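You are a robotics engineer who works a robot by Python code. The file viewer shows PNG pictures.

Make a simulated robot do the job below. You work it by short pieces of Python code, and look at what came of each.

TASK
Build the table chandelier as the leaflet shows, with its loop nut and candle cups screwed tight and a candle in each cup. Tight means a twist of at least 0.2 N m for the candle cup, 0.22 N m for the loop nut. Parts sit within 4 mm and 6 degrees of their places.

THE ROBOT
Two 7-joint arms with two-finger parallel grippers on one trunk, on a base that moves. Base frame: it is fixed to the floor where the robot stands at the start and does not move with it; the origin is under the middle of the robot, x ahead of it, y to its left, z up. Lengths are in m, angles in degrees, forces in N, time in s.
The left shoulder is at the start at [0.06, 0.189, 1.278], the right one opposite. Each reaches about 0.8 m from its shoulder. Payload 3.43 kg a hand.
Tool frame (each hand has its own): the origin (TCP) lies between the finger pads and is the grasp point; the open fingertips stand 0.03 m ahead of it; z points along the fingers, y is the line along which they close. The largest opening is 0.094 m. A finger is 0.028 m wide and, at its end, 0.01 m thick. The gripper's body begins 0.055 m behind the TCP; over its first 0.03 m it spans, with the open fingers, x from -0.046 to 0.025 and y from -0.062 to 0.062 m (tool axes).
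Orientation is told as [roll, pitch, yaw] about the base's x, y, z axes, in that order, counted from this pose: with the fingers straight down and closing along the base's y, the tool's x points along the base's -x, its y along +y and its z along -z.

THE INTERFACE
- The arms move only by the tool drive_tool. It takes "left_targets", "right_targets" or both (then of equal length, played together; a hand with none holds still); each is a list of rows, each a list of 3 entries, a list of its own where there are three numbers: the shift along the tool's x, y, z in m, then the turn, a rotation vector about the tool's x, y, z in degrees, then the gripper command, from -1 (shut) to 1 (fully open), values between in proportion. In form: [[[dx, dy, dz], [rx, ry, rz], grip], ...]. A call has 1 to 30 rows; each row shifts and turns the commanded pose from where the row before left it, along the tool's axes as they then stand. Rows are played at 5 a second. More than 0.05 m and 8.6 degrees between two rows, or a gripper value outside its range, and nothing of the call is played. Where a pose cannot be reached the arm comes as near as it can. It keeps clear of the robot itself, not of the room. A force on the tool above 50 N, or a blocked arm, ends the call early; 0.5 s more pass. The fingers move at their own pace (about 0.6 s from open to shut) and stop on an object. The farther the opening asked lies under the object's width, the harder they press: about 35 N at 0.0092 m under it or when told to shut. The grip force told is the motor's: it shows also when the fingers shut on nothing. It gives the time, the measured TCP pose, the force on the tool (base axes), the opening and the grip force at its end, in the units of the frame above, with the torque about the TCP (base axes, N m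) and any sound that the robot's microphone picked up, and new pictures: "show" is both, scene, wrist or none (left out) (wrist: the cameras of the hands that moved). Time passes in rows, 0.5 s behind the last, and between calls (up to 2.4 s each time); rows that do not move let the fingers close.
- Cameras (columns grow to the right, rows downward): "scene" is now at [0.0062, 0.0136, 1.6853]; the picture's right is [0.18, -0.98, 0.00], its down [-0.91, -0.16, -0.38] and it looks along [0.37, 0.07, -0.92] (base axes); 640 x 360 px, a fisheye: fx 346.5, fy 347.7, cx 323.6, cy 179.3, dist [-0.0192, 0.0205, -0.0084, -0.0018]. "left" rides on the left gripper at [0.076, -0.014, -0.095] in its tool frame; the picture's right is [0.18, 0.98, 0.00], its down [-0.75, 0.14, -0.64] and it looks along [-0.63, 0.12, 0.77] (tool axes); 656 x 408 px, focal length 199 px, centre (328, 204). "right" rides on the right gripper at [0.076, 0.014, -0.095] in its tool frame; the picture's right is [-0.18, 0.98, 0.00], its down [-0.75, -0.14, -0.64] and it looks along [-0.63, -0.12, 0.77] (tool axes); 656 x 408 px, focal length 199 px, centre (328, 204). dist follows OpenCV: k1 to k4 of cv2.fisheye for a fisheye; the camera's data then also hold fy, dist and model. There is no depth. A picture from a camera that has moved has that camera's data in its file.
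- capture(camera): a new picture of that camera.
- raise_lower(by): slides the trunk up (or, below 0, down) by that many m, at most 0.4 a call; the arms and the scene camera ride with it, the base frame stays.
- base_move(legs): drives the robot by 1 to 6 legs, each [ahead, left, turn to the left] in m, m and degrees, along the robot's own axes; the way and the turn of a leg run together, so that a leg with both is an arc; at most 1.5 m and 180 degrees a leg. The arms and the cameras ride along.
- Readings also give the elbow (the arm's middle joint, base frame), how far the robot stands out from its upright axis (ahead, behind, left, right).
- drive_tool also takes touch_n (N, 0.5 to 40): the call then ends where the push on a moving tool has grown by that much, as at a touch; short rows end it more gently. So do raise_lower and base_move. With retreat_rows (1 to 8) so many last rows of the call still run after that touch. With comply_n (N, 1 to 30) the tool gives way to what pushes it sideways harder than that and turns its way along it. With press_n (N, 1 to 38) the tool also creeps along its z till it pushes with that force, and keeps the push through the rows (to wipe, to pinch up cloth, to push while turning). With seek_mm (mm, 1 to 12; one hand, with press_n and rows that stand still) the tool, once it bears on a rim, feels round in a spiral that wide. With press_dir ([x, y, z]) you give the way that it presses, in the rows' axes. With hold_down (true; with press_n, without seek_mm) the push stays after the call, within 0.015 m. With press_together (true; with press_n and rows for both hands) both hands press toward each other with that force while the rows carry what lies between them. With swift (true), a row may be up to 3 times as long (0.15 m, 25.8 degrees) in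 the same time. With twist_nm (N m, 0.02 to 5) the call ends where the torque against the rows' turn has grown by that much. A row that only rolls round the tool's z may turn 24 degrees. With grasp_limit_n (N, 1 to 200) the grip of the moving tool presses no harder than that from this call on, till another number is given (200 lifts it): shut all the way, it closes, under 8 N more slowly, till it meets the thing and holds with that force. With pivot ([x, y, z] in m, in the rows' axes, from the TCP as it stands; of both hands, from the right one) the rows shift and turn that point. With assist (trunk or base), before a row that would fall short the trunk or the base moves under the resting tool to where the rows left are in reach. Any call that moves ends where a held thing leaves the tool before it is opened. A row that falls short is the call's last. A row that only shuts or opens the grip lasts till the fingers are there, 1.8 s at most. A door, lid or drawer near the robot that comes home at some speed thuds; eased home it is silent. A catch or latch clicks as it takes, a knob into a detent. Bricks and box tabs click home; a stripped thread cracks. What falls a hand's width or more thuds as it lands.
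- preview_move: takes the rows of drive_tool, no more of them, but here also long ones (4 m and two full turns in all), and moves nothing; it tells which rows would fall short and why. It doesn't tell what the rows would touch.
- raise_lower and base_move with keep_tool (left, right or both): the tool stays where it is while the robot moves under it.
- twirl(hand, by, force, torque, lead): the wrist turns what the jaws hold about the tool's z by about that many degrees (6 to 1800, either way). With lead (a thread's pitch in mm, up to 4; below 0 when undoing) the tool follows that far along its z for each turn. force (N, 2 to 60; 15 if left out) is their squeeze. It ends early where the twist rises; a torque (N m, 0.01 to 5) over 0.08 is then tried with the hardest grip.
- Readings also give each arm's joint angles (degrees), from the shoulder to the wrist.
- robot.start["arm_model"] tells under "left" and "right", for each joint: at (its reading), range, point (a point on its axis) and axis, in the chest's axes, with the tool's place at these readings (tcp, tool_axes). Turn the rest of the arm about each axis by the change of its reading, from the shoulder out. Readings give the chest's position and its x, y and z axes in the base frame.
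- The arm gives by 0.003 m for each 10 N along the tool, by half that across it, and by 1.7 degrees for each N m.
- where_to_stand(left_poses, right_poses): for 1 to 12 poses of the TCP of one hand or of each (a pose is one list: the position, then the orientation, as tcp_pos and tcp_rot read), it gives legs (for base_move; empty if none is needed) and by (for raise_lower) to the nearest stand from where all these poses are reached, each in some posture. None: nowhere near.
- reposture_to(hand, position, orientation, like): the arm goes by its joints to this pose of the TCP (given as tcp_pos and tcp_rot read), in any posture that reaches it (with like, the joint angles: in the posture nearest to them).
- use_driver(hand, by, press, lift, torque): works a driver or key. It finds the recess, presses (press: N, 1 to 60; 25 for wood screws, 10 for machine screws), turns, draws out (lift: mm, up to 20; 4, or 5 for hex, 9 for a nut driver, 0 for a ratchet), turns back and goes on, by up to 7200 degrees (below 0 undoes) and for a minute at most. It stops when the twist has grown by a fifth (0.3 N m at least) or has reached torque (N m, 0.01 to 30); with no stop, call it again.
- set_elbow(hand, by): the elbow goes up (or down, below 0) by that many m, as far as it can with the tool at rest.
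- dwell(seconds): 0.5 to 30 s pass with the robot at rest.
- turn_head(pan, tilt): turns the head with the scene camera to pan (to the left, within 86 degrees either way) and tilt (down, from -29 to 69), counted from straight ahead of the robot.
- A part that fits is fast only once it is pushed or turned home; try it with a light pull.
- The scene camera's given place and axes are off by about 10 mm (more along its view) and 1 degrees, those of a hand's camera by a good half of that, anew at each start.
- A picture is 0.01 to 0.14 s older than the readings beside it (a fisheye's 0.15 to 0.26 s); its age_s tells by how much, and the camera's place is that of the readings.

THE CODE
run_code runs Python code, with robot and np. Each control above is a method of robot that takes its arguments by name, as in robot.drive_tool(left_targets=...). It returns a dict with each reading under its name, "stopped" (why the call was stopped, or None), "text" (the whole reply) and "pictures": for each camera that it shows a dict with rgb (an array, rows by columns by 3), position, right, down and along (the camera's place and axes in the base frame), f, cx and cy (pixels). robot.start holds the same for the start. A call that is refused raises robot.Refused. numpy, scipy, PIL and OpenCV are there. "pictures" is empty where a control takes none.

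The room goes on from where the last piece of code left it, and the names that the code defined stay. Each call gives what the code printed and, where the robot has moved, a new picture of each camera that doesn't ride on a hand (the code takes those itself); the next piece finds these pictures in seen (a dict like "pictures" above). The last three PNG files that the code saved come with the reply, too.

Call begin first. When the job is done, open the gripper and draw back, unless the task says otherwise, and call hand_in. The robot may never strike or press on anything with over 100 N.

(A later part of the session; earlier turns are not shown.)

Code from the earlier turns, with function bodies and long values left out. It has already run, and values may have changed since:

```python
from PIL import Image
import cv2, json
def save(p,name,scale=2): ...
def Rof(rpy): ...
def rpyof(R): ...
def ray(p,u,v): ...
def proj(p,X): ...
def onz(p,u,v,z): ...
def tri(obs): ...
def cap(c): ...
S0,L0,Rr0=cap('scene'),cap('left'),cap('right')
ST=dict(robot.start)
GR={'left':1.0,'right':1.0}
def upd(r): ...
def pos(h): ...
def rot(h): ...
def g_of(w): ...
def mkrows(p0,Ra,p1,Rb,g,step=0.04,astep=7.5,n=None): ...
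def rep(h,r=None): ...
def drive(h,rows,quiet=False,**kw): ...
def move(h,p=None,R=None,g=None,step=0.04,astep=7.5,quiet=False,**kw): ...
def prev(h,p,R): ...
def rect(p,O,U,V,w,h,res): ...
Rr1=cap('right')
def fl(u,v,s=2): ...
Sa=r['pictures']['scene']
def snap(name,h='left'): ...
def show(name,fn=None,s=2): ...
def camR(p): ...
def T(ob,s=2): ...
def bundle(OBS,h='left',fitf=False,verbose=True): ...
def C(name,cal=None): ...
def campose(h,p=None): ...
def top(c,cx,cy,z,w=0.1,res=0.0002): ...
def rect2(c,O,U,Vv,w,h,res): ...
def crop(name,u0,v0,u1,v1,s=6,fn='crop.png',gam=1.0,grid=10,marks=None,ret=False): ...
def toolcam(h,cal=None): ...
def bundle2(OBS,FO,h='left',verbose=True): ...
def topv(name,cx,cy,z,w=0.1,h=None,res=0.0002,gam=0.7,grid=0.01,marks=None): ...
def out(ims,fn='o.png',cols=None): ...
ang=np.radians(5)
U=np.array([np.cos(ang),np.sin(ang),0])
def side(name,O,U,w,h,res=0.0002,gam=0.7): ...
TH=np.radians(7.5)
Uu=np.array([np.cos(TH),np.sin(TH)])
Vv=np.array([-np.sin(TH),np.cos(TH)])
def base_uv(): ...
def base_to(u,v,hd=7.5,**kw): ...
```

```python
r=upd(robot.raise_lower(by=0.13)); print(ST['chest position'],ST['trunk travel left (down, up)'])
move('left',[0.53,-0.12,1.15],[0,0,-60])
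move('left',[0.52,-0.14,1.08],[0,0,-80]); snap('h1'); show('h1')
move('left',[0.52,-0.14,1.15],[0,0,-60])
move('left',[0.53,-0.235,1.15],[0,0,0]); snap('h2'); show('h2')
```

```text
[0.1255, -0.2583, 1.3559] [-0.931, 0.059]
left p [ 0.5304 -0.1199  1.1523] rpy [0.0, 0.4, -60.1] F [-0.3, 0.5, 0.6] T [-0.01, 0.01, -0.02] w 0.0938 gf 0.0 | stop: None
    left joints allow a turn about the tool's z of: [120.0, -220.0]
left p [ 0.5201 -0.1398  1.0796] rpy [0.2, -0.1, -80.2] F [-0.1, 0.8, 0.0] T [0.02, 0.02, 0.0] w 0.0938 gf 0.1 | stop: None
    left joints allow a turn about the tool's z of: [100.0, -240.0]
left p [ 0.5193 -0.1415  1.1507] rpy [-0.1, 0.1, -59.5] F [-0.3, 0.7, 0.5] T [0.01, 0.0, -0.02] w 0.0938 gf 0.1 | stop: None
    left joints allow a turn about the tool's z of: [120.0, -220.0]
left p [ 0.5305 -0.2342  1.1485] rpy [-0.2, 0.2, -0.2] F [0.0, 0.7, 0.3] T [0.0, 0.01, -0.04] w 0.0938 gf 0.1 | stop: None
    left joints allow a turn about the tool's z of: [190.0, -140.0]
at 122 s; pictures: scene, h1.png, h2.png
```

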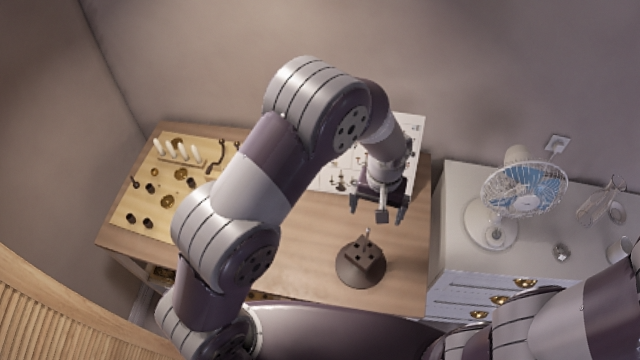

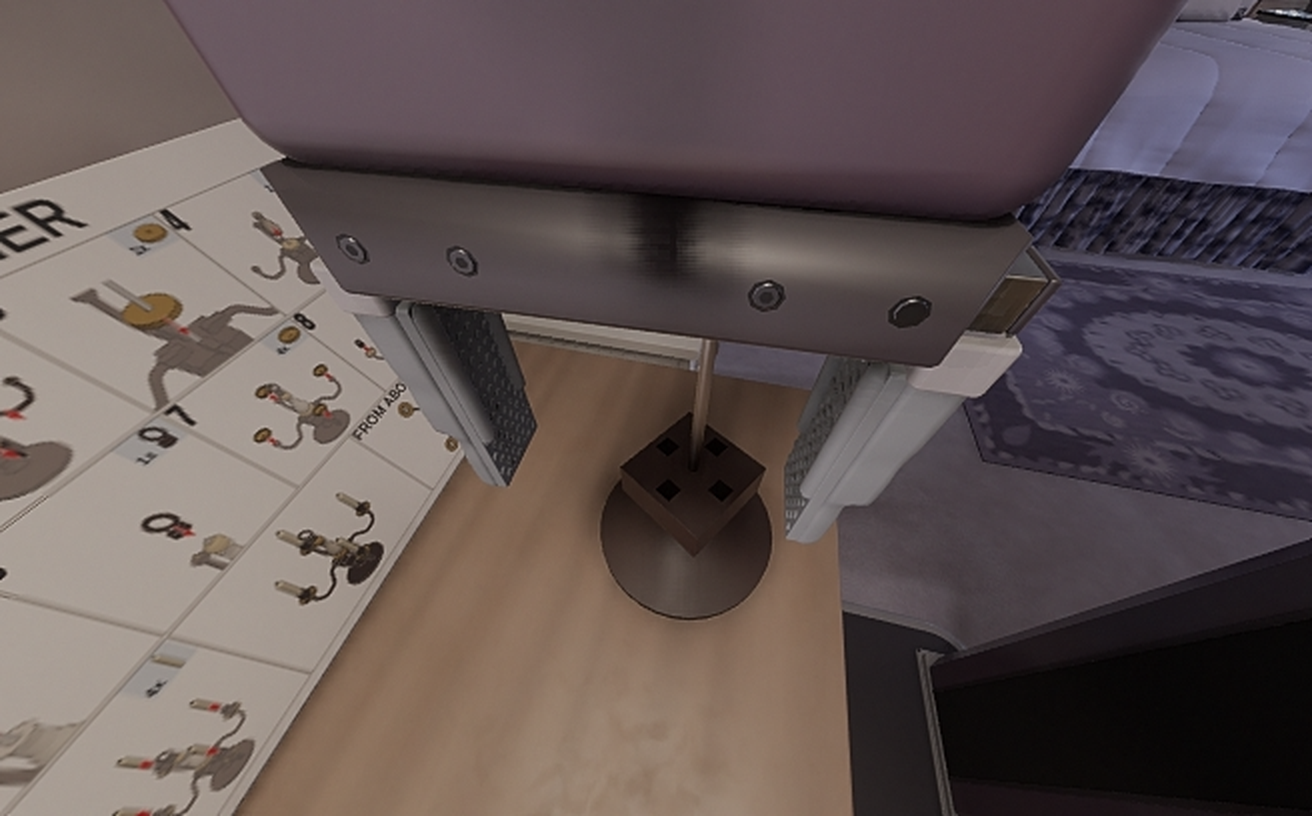

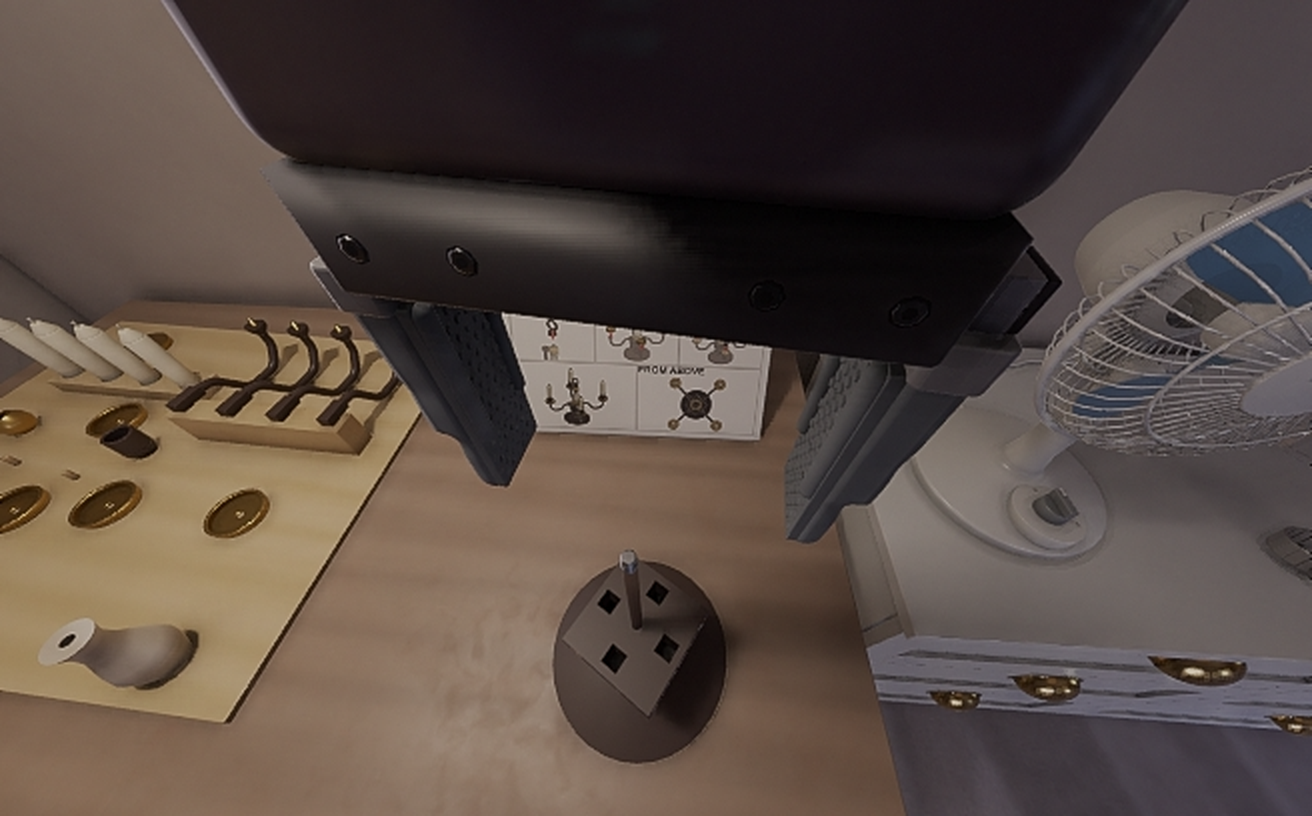

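```python
move('left',[0.53,-0.26,1.14],[0,0,80]); snap('h3')
move('left',[0.53,-0.235,1.14],[0,0,0],quiet=True)
move('left',[0.53,-0.21,1.13],[0,0,-80]); snap('h4')
show('h3');show('h4')
print('sock',T(dict(h1=(667,490),h2=(608,602))),T(dict(h1=(720,490),h2=(614,658))),T(dict(h1=(716,447),h2=(666,648))),T(dict(h1=(667,446),h2=(657,592))))
```

```text
left p [ 0.5296 -0.2579  1.141 ] rpy [-0.1, -0.2, 79.8] F [0.7, 0.1, -0.5] T [-0.03, 0.0, 0.0] w 0.0938 gf 0.0 | stop: None
    left joints allow a turn about the tool's z of: [280.0, -60.0]
left p [ 0.5303 -0.2111  1.1303] rpy [0.2, 0.0, -79.6] F [0.2, 0.6, 0.4] T [-0.02, -0.03, -0.01] w 0.0938 gf 0.0 | stop: None
    left joints allow a turn about the tool's z of: [110.0, -230.0]
sock (array([ 0.5322, -0.2034,  0.9222]), [0.0011, 0.0011]) (array([ 0.4979, -0.217 ,  0.9224]), [0.0006, 0.0006]) (array([ 0.5105, -0.251 ,  0.9231]), [0.0005, 0.0005]) (array([ 0.5453, -0.238 ,  0.9236]), [0.0007, 0.0007])
at 132 s; pictures: scene, h3.png, h4.png
```

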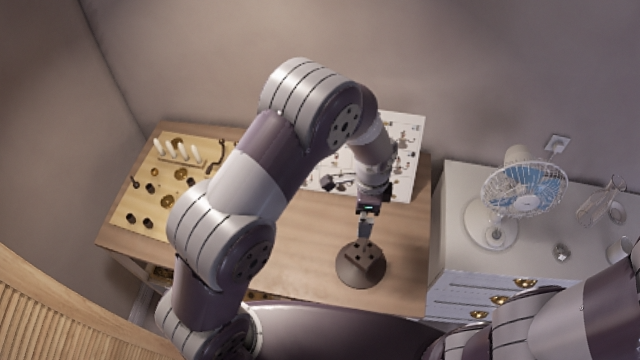

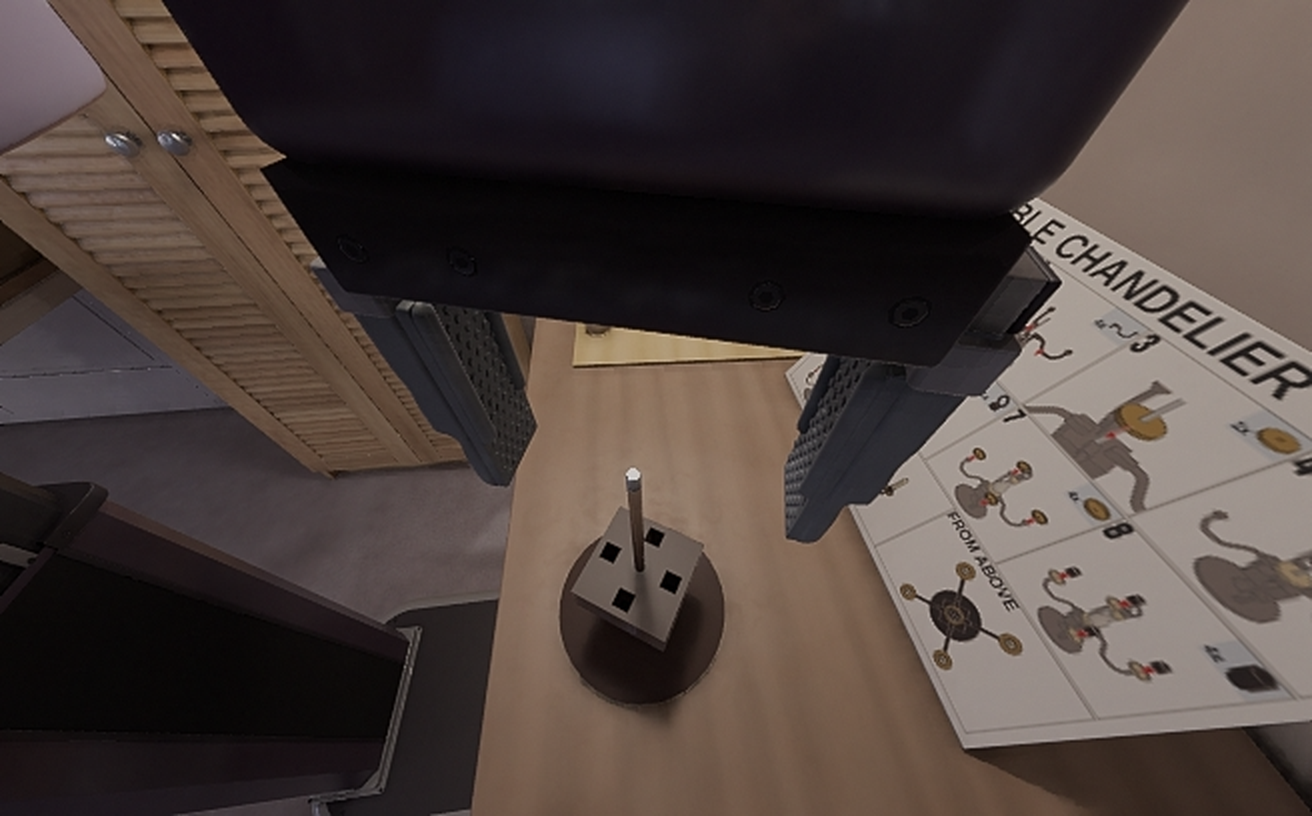

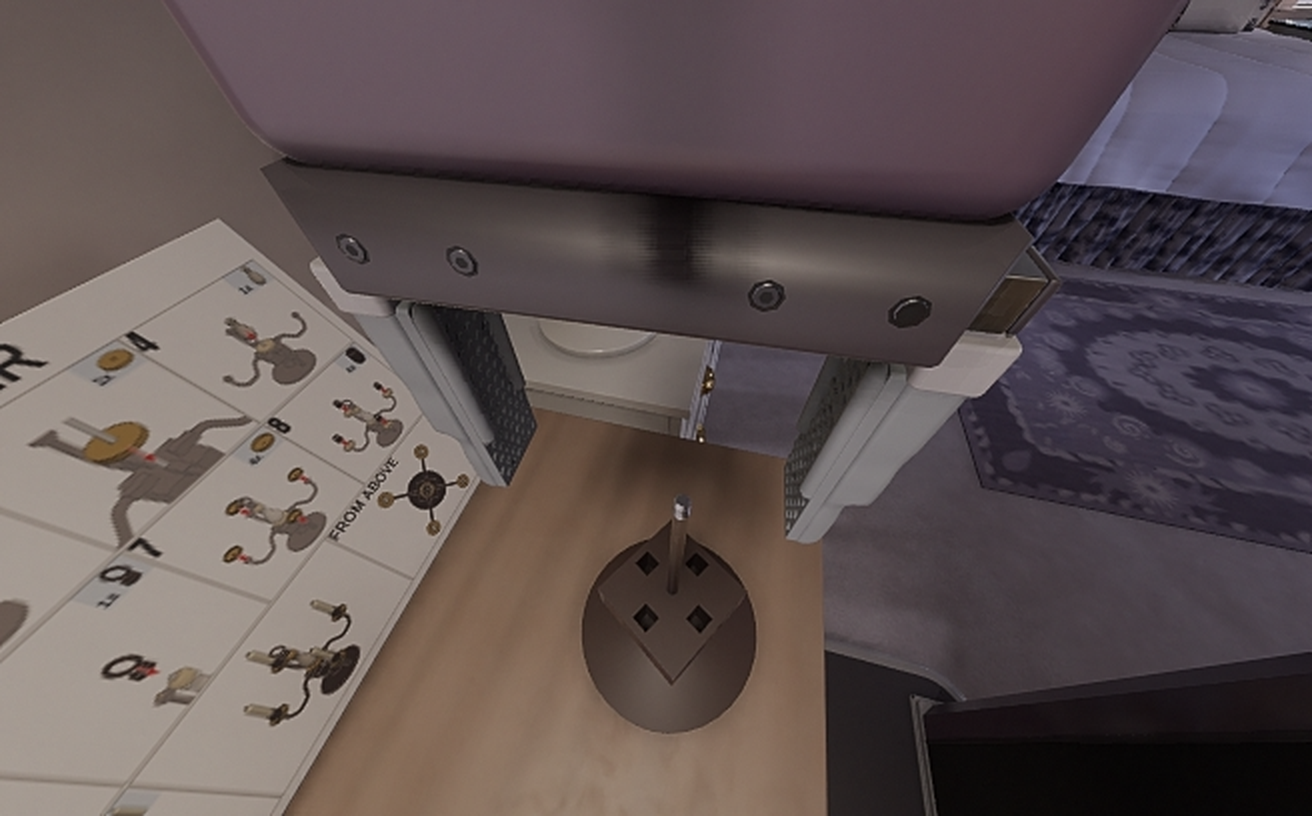

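```python
SO={'sA':dict(h1=(667,490),h2=(608,602),h3=(654,536),h4=(645,619)),
'sB':dict(h1=(720,490),h2=(614,658),h3=(610,551),h4=(699,619)),
'sC':dict(h1=(716,447),h2=(666,648),h3=(623,600),h4=(696,564)),
'sD':dict(h1=(667,446),h2=(657,592),h3=(670,581),h4=(647,563)),
'tip':dict(h2=(628,556),h3=(633,474),h4=(682,501))}
for k,o in SO.items(): print(k,T(o))
print('knobs',tri([(C('h3'),121/2,144/2),(Sa,418/2,643/2)]),tri([(C('h3'),174/2,143/2),(Sa,481/2,636/2)]))
print('wardrobe',onz(C('h3'),468/2,464/2,0),onz(C('h3'),332/2,477/2,0))
out([topv(n,0.5215,-0.2275,0.923,0.12,res=0.0002) for n in ['h1','h2','h3','h4']],'o.png',2)
```

```text
sA (array([ 0.5317, -0.2029,  0.9229]), [0.0015, 0.0009, 0.0008, 0.0008])
sB (array([ 0.4975, -0.2163,  0.9236]), [0.001, 0.0008, 0.0008, 0.0006])
sC (array([ 0.5103, -0.2509,  0.9228]), [0.0007, 0.0003, 0.0009, 0.0008])
sD (array([ 0.5447, -0.2375,  0.9242]), [0.0012, 0.0005, 0.0011, 0.0006])
tip (array([ 0.5209, -0.227 ,  1.0586]), [0.0005, 0.0008, 0.0006])
knobs (array([-0.2897,  0.3656,  1.0245]), [0.0132, 0.0132]) (array([-0.2187,  0.3761,  1.024 ]), [0.0122, 0.0122])
wardrobe [-0.1507  0.4317  0.    ] [-0.6089  0.367   0.    ]
at 132 s; pictures: o.png
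```

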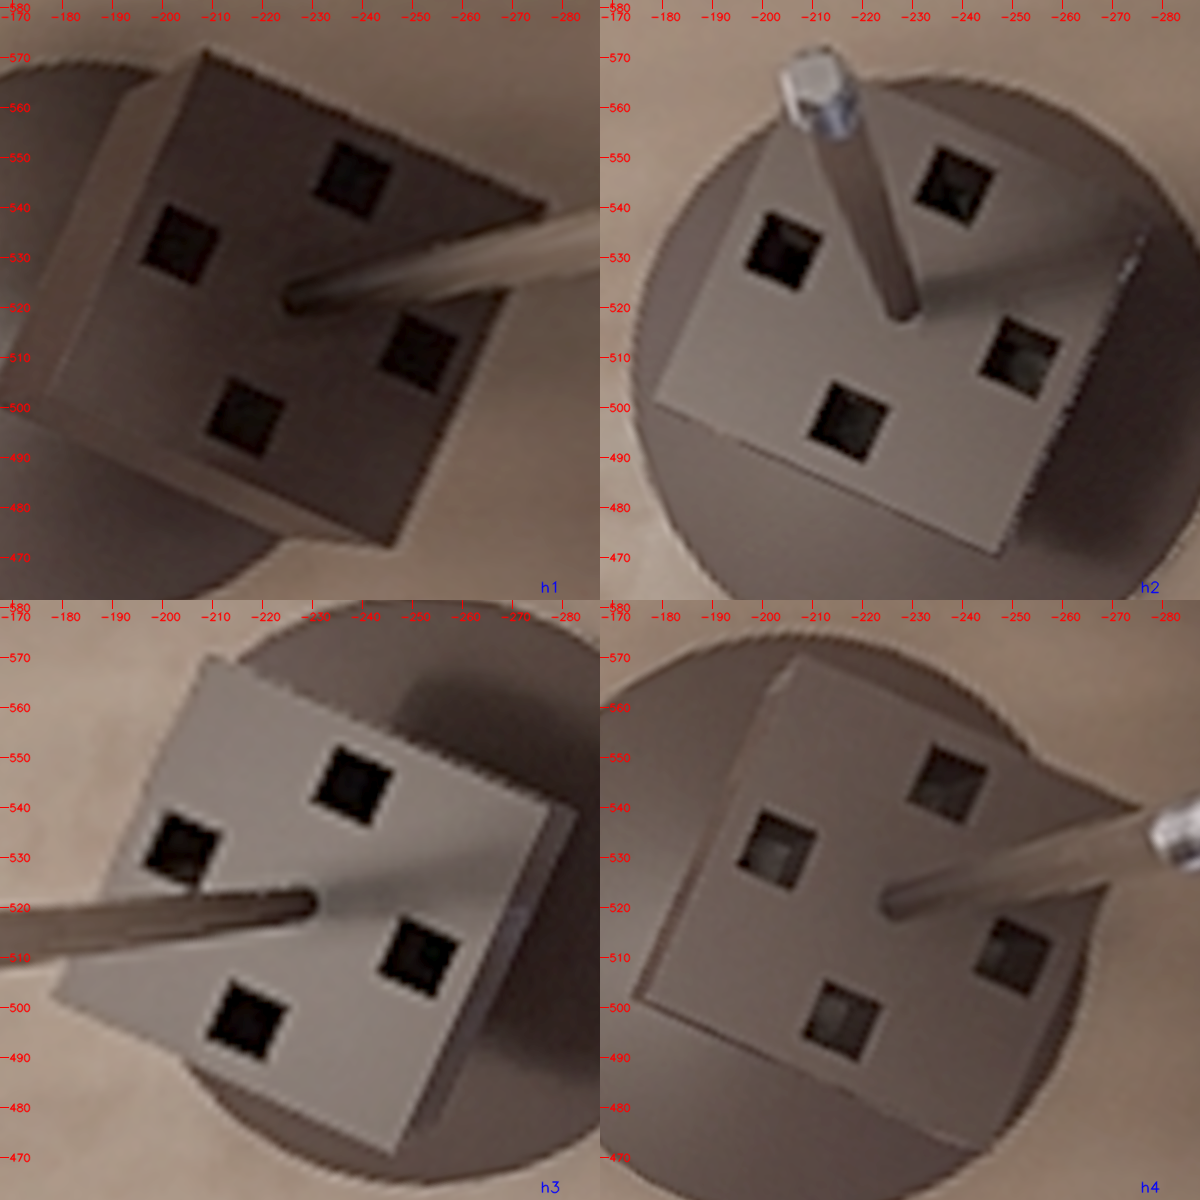

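```python
HUB=np.array([0.5210,-0.2269]); HZ=0.923; AZ0=65.9
print('leg foot',onz(Rr1,*fl(283,540),0.0))
for z in (0.1,0.15,0.2):
    print(z,[onz(Rr0,u/2,v/2,z)[:2] for u,v in [(519,10),(535,60),(590,103),(700,85),(740,40),(748,5)]])
    print(z,[onz(Rr1,*fl(u,v),z)[:2] for u,v in [(600,470),(580,500),(510,520),(560,370),(585,390)]])
move('left',[0.50,-0.10,1.2],[0,0,-80])
move('left',[0.42,-0.10,1.2],[0,0,-82.5])
move('right',[0.40,-0.50,1.25],[0,0,7.5])
r=upd(robot.turn_head(pan=10,tilt=60)); S4=r['pictures']['scene']
save(S4,'scene.png',2)
```

```text
leg foot [-0.7527 -0.0569  0.    ]
0.1 [array([ 0.0619, -0.2234]), array([ 0.1395, -0.2202]), array([ 0.2312, -0.1259]), array([0.2453, 0.1209]), array([0.1882, 0.211 ]), array([0.1393, 0.2292])]
0.1 [array([ 0.2131, -0.1082]), array([ 0.1366, -0.184 ]), array([-0.0697, -0.1906]), array([0.152 , 0.2736]), array([0.2207, 0.1769])]
0.15 [array([ 0.0685, -0.2122]), array([ 0.1426, -0.2091]), array([ 0.2303, -0.119 ]), array([0.2438, 0.1168]), array([0.1892, 0.2029]), array([0.1425, 0.2204])]
0.15 [array([ 0.214 , -0.1231]), array([ 0.1407, -0.1958]), array([-0.0571, -0.2021]), array([0.1553, 0.2428]), array([0.2212, 0.1502])]
0.2 [array([ 0.0751, -0.2009]), array([ 0.1458, -0.198 ]), array([ 0.2293, -0.1121]), array([0.2422, 0.1128]), array([0.1902, 0.1949]), array([0.1456, 0.2116])]
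0.2 [array([ 0.2148, -0.1381]), array([ 0.1447, -0.2076]), array([-0.0446, -0.2136]), array([0.1587, 0.2121]), array([0.2217, 0.1235])]
left p [ 0.5003 -0.0998  1.1988] rpy [0.2, -0.1, -80.0] F [-0.6, 0.0, 0.7] T [0.01, 0.01, 0.01] w 0.0938 gf 0.0 | stop: None
    left joints allow a turn about the tool's z of: [90.0, -240.0]
left p [ 0.4191 -0.1011  1.2017] rpy [0.2, -0.1, -82.7] F [0.3, 0.3, 0.2] T [0.05, 0.01, 0.04] w 0.0938 gf 0.1 | stop: None
    left joints allow a turn about the tool's z of: [90.0, -240.0]
right p [ 0.4019 -0.4994  1.2512] rpy [-0.1, 0.4, 7.5] F [-0.5, 0.0, 0.3] T [0.03, -0.02, 0.01] w 0.094 gf 0.0 | stop: None
    right joints allow a turn about the tool's z of: [190.0, -140.0]
at 138 s; pictures: scene, scene.png
```

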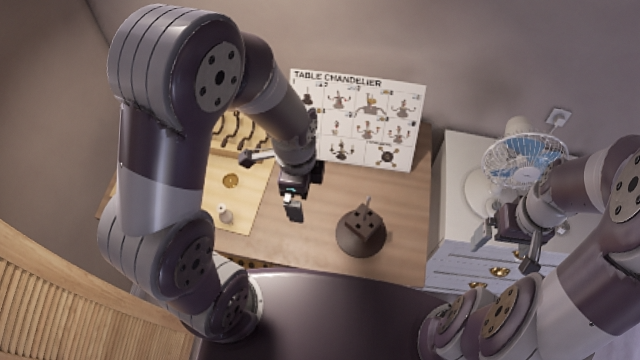

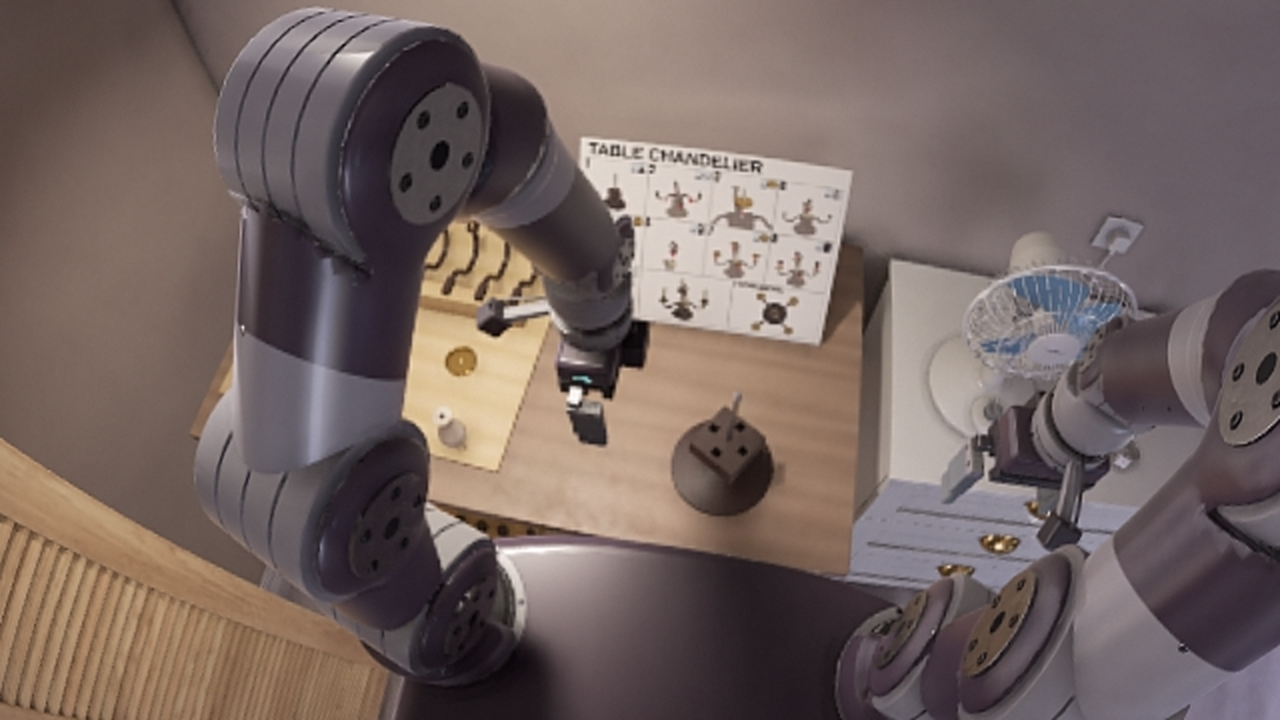

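```python
move('right',[0.44,-0.43,1.16],[0,0,7.5])
move('left',[0.41,-0.22,1.30],[0,-70,-82.5]); snap('g1'); show('g1')
pr=pos('right');Rr=rot('right')
im=rect2(C('g1'),pr+Rr@np.array([0.12,0,-0.25]),-Rr[:,0],Rr[:,2],0.24,0.3,0.0003)
im=(255*(im/255.)**0.7).astype(np.uint8)
for x in np.arange(-0.1,0.11,0.02):
    u=int((0.12-x)/0.0003); cv2.line(im,(u,0),(u,1000),(0,255,0),1); cv2.putText(im,'%.0f'%(x*1000),(u+2,20),0,0.4,(255,0,0),1)
for z in np.arange(-0.24,0.05,0.02):
    v=int((z+0.25)/0.0003); cv2.line(im,(0,v),(30,v),(0,255,0),1); cv2.putText(im,'%.0f'%(z*1000),(32,v),0,0.4,(255,0,0),1)
out(im); print(Rr.T@(C('g1')['position']-pr))
```

```text
right p [ 0.4399 -0.4333  1.164 ] rpy [-0.3, 0.1, 7.5] F [0.1, -0.3, -0.6] T [0.02, -0.03, 0.02] w 0.094 gf 0.1 | stop: None
    right joints allow a turn about the tool's z of: [170.0, -170.0]
left p [ 0.4126 -0.1915  1.2757] rpy [0.0, -53.2, -82.7] F [0.4, 0.2, -0.2] T [0.01, 0.02, 0.01] w 0.0938 gf 0.1 | stop: None
    left hand out of reach, approached as far as the arm can: row 8 (row 8: joint 6 at its end (1 is at the shoulder); short by 0.007 m and 3.0 degrees) / left joints allow a turn about the tool's z of: [10.0, -330.0]
[ 0.011   0.3599 -0.113 ]
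at 143 s; pictures: scene, g1.png, o.png
```

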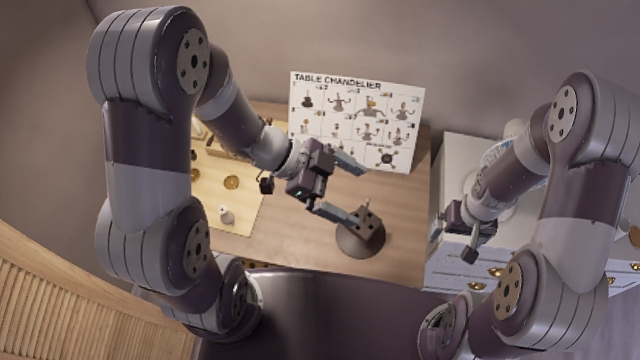

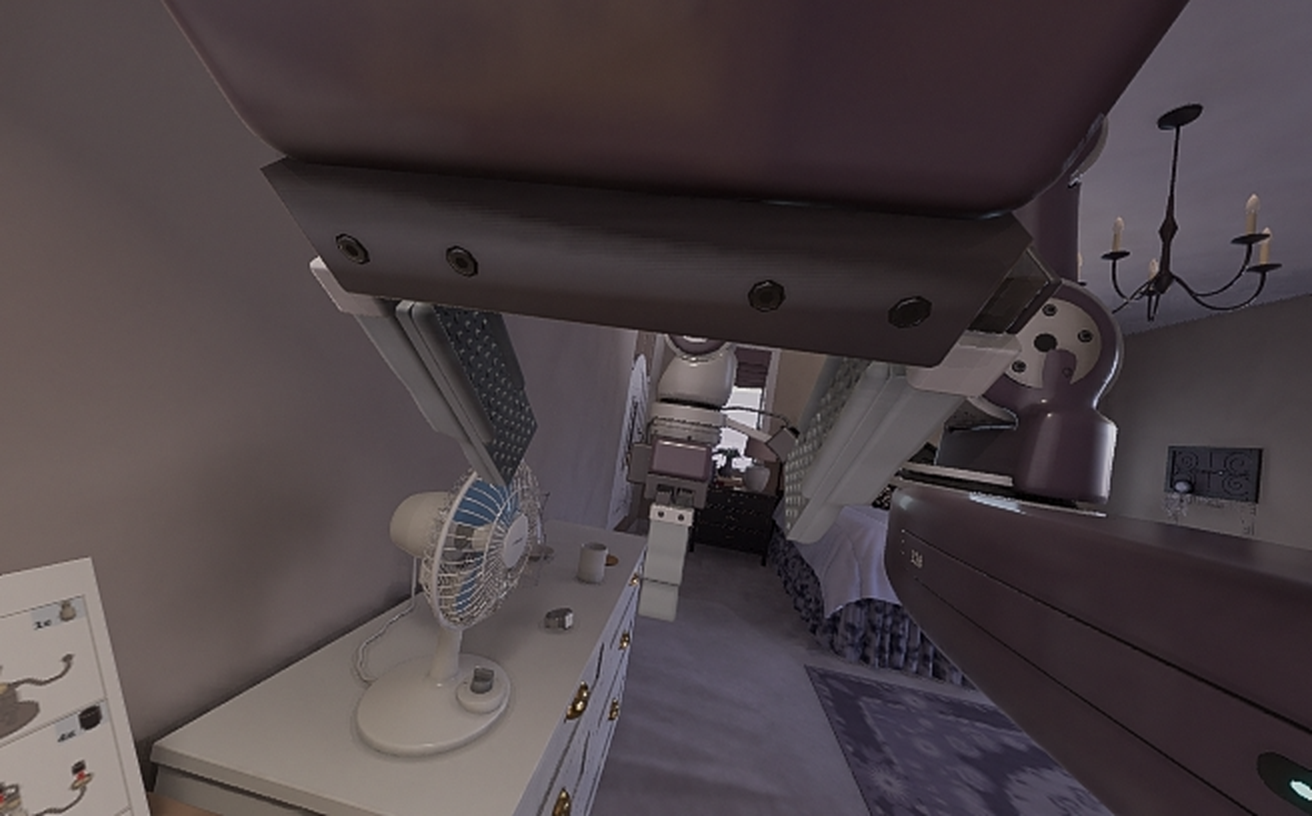

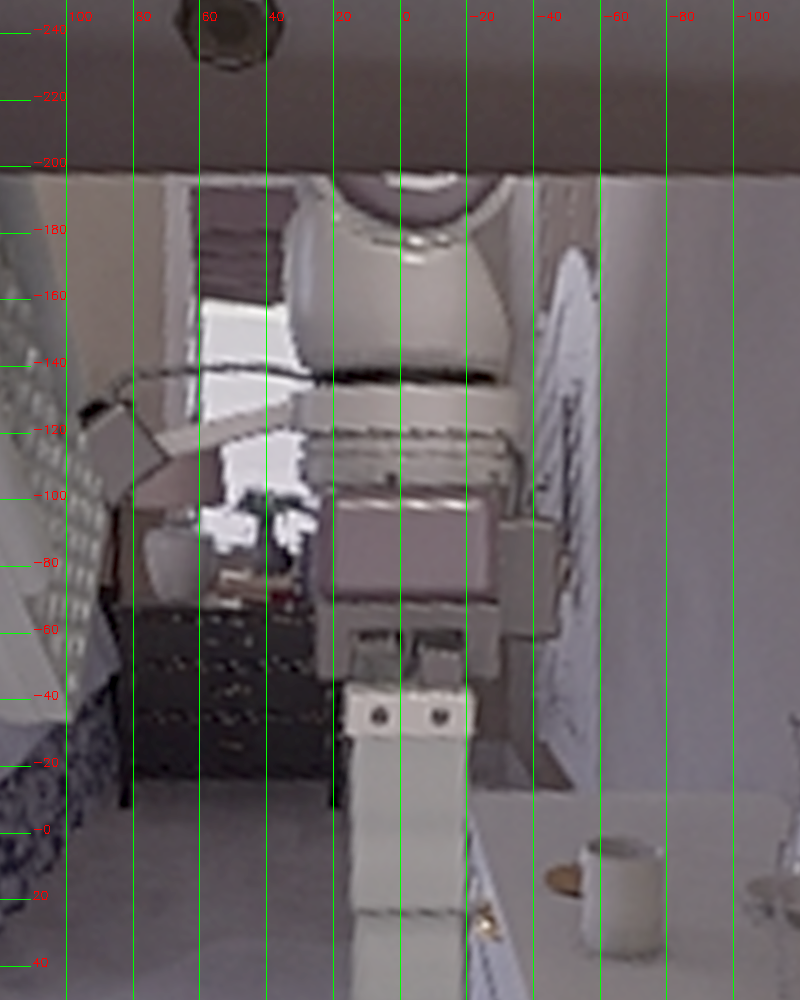

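```python
move('right',[0.40,-0.55,1.25],[0,0,7.5])
print(ST['left_joint angles'])
r=upd(robot.reposture_to(hand='left',position=[0.45,-0.02,1.22],orientation=[0,0,5],like=[0,10,10,120,0,40,0])); rep('left'); print(ST['left_joint angles'])
base_to(0.10,-0.10)
r=upd(robot.raise_lower(by=-0.10)); rep('left'); rep('right')
```

```text
right p [ 0.4003 -0.5497  1.2463] rpy [0.1, -0.3, 7.2] F [-0.5, -0.9, 0.8] T [0.0, -0.04, 0.01] w 0.094 gf 0.0 | stop: None
    right joints allow a turn about the tool's z of: [210.0, -130.0]
[0.8, 4.2, 26.1, 132.6, 76.7, 55.3, -159.1]
left p [ 0.4503 -0.0209  1.2201] rpy [-0.2, 0.0, 5.1] F [0.5, 0.5, 0.1] T [0.02, -0.04, -0.02] w 0.0938 gf 0.1 | stop: None
[0.9, 11.6, 15.3, 124.6, 0.4, 28.5, -3.9]
base [ 0.104  -0.1096  7.5   ] None chest z 1.3638
left p [0.4422 0.1471 1.1221] rpy [-0.1, 0.0, 4.8] F [0.3, 0.5, 0.8] T [0.04, -0.01, 0.0] w 0.0938 gf 0.0 | stop: None
right p [ 0.3906 -0.3829  1.1486] rpy [0.0, -0.2, 7.0] F [-0.1, 0.1, 0.6] T [-0.05, 0.01, 0.05] w 0.094 gf 0.0 | stop: None
at 151 s; pictures: scene
```

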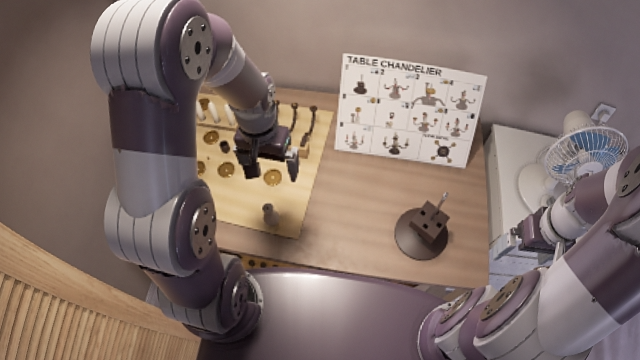

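```python
def rel(ahead,left,z):
    x,y,h=ST['robot x, y, heading'];a=np.radians(h)
    return np.array([x+ahead*np.cos(a)-left*np.sin(a),y+ahead*np.sin(a)+left*np.cos(a),z])
move('right',rel(0.20,-0.38,1.17),[0,0,7.5])
r=upd(robot.raise_lower(by=-0.02))
prev('left',[0.686,0.171,0.905],[0,0,5])
move('left',[0.62,0.17,1.0],[0,0,5],g=g_of(0.045))
move('left',[0.686,0.171,0.96],[0,0,5]); snap('c1'); show('c1')
print(ST['left_joint angles'],ST['chest position'])
prev('left',[0.686,0.171,0.905],[0,0,5])
out([topv(n,0.678,0.17,0.885,0.08,res=0.00015) for n in ['c1','b2']],'o.png',2)
```

```text
right p [ 0.366  -0.4461  1.1669] rpy [0.4, -0.4, 7.6] F [0.3, 0.1, -0.2] T [-0.01, -0.02, -0.01] w 0.094 gf 0.0 | stop: None
    right joints allow a turn about the tool's z of: [220.0, -110.0]
every row is in reach
left p [0.6202 0.1698 1.0012] rpy [0.0, 0.4, 4.8] F [0.1, -0.1, -1.0] T [0.01, 0.0, 0.02] w 0.0455 gf 0.1 | stop: None
    left joints allow a turn about the tool's z of: [170.0, -170.0]
left p [0.6868 0.1721 0.9607] rpy [0.1, -0.3, 5.2] F [-0.1, 1.1, -0.1] T [-0.03, 0.0, -0.01] w 0.0455 gf 0.0 | stop: None
    left joints allow a turn about the tool's z of: [170.0, -170.0]
[-0.3, 68.3, 4.5, 58.3, -0.3, 48.5, -1.6] [0.1178, -0.0904, 1.2464]
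every row is in reach
at 157 s; pictures: scene, c1.png, o.png
```

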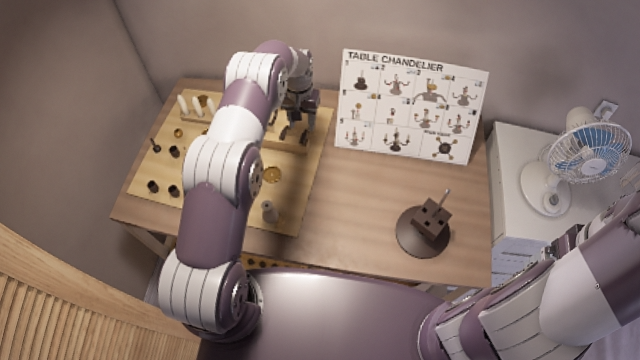

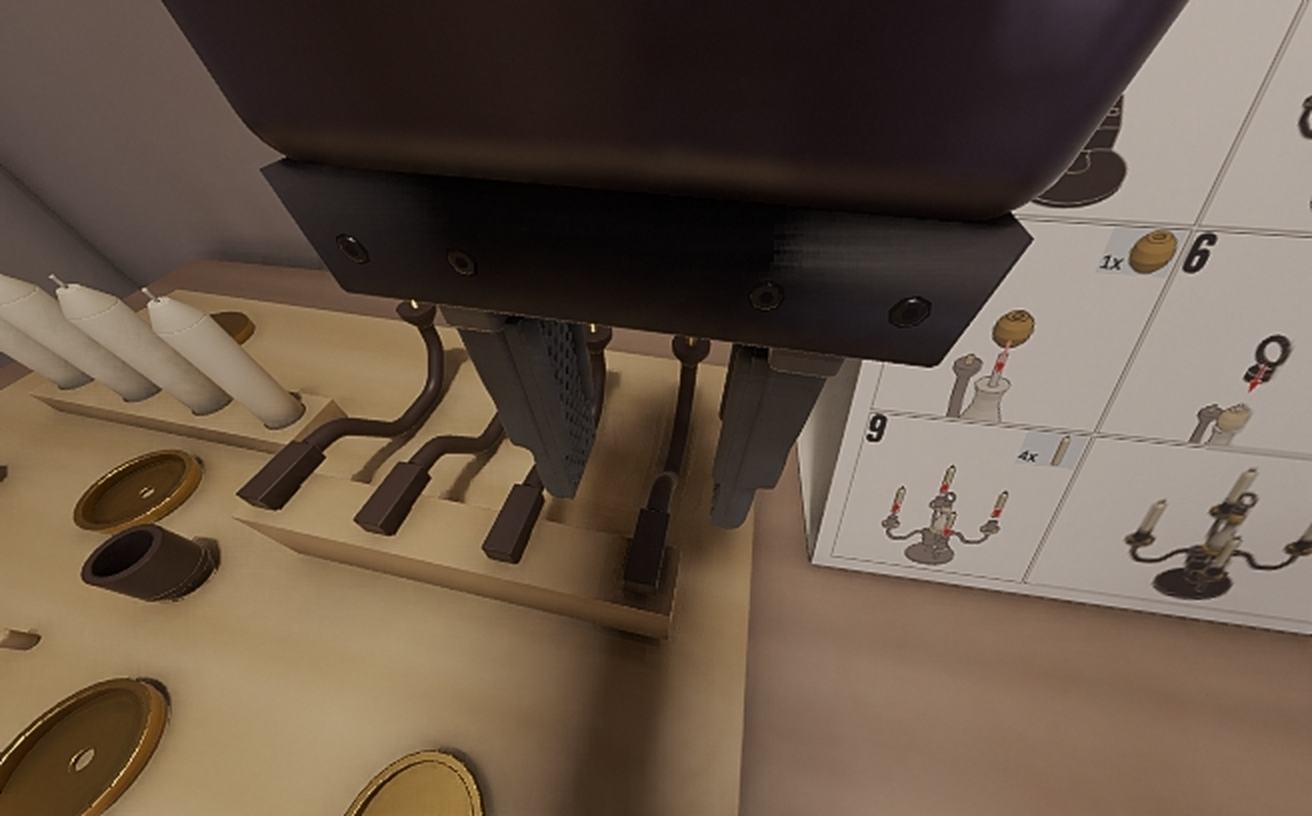

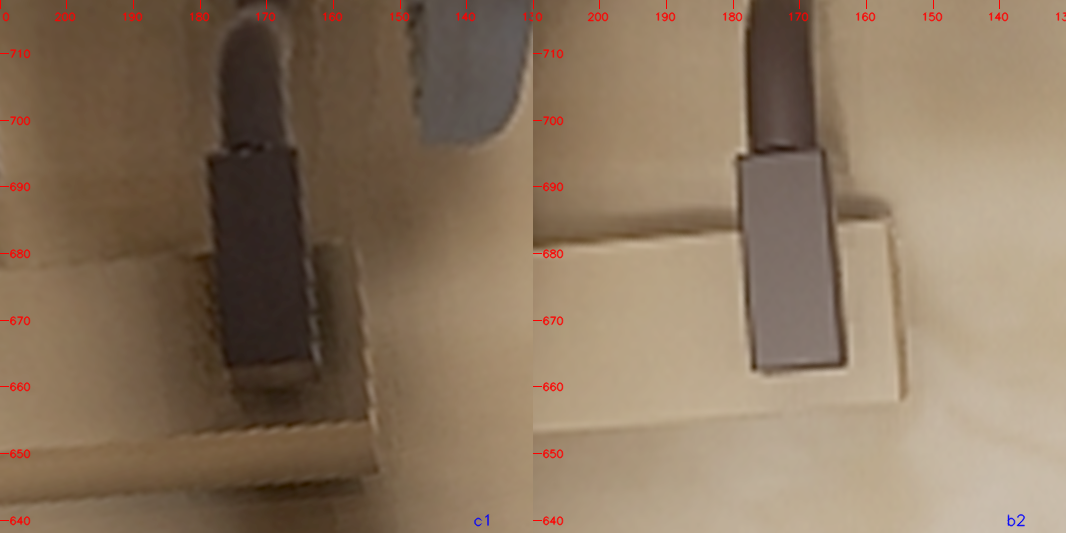

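```python
def hold(h,g=None,n=2,**kw):
    g=GR[h] if g is None else g
    return drive(h,[[[0,0,0],[0,0,0],g]]*n,**kw)
def dirv(a): return np.array([np.cos(np.radians(a)),np.sin(np.radians(a))])
move('left',[0.686,0.1715,0.925],[0,0,5],g=g_of(0.032),step=0.02)
move('left',[0.686,0.1715,0.906],[0,0,5],step=0.005,touch_n=4)
snap('c2')
hold('left',-1,4,grasp_limit_n=200)
snap('c3')
out([crop(n,250,160,410,300,5,gam=0.6,ret=True) for n in ('c2','c3')])
```

```text
left p [0.685  0.1711 0.9244] rpy [-0.2, -0.1, 4.8] F [0.9, 0.3, -0.3] T [0.0, 0.02, 0.01] w 0.0323 gf 0.0 | stop: None
    left joints allow a turn about the tool's z of: [170.0, -170.0]
left p [0.6873 0.1709 0.9053] rpy [0.3, 0.0, 5.3] F [0.4, -0.5, 0.4] T [0.0, -0.07, -0.02] w 0.0322 gf 0.1 | stop: None
    left joints allow a turn about the tool's z of: [170.0, -170.0]
left p [0.6865 0.1718 0.9076] rpy [0.3, 0.0, 5.2] F [0.9, 0.9, 2.4] T [-0.06, -0.02, -0.06] w 0.0135 gf 34.7 | stop: None
    left joints allow a turn about the tool's z of: [170.0, -170.0]
at 162 s; pictures: scene, o.png
```

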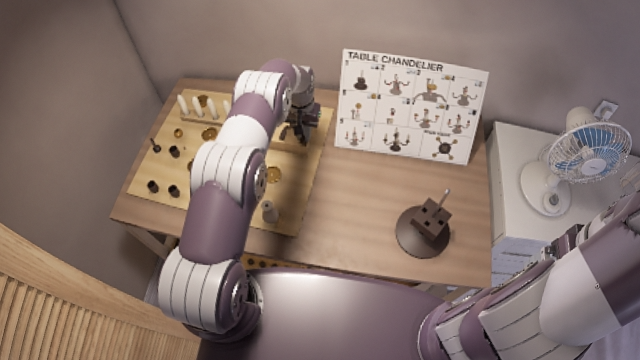

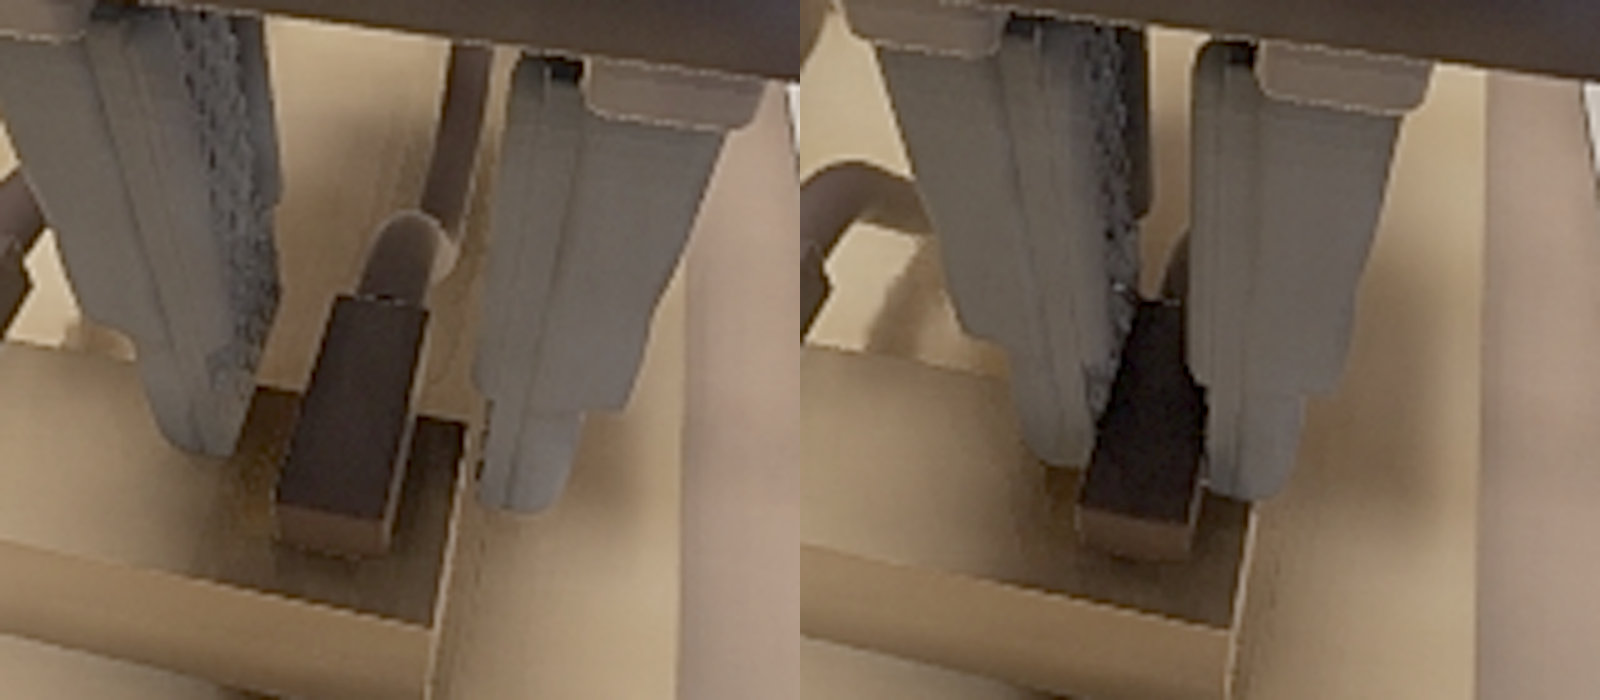

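```python
def up(h,dz,step=0.005,**kw):
    n=max(1,int(np.ceil(abs(dz)/step))); d=rot(h).T@np.array([0,0,dz/n])
    return drive(h,[[[float(a) for a in d],[0,0,0],GR[h]]]*n,**kw)
for i in range(4):
    r=up('left',0.011,0.003,touch_n=8)
    if r['stopped']: break
snap('c4')
out([crop(n,250,160,410,320,5,gam=0.6,ret=True) for n in ('c3','c4')])
```

```text
left p [0.686  0.1713 0.9151] rpy [0.3, 0.2, 5.2] F [1.6, 0.4, -2.2] T [0.0, 0.05, -0.02] w 0.0135 gf 35.1 | stop: None
    left joints allow a turn about the tool's z of: [170.0, -170.0]
left p [0.6876 0.1707 0.9268] rpy [0.4, 0.2, 5.2] F [0.2, 1.3, -2.3] T [0.06, 0.07, -0.02] w 0.0135 gf 35.0 | stop: None
    left joints allow a turn about the tool's z of: [170.0, -170.0]
left p [0.6866 0.1701 0.9373] rpy [0.4, 0.3, 5.2] F [-0.2, -1.2, -2.0] T [-0.02, 0.11, 0.0] w 0.0135 gf 35.5 | stop: None
    left joints allow a turn about the tool's z of: [170.0, -170.0]
left p [0.6885 0.1728 0.9497] rpy [-0.1, -0.1, 5.4] F [-0.4, -0.5, -1.2] T [-0.04, 0.1, 0.04] w 0.0135 gf 34.6 | stop: None
    left joints allow a turn about the tool's z of: [170.0, -170.0]
at 167 s; pictures: scene, o.png
```

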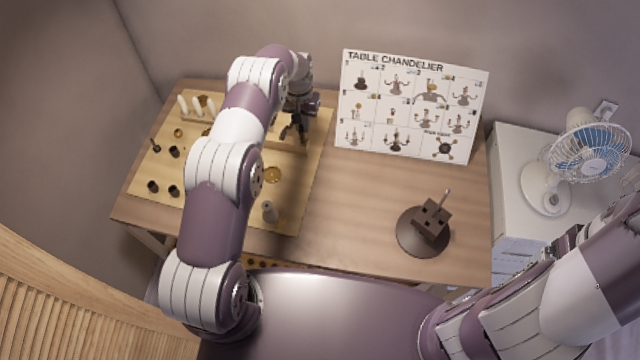

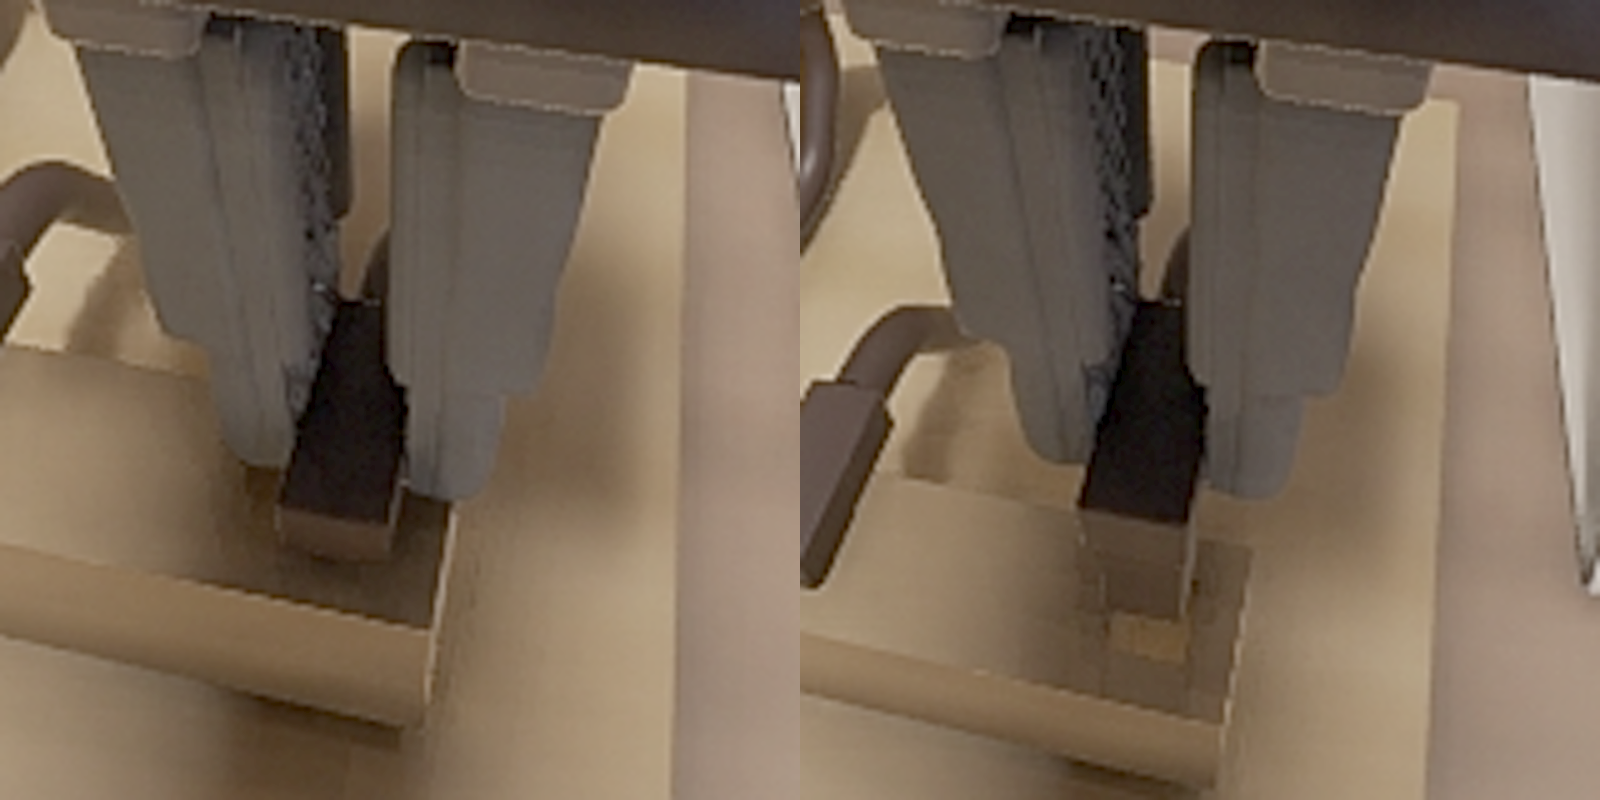

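```python
up('left',0.04,0.02); snap('c5')
out([crop('c5',280,190,380,320,8,gam=0.6,ret=True),topv('c5',0.672,0.17,0.873,0.06,0.08,res=0.0001)])
```

```text
left p [0.6869 0.1703 0.9878] rpy [-0.1, 0.0, 5.4] F [-0.4, 0.6, -1.2] T [0.02, 0.12, 0.02] w 0.0134 gf 35.3 | stop: None
    left joints allow a turn about the tool's z of: [170.0, -170.0]
at 168 s; pictures: scene, o.png
```

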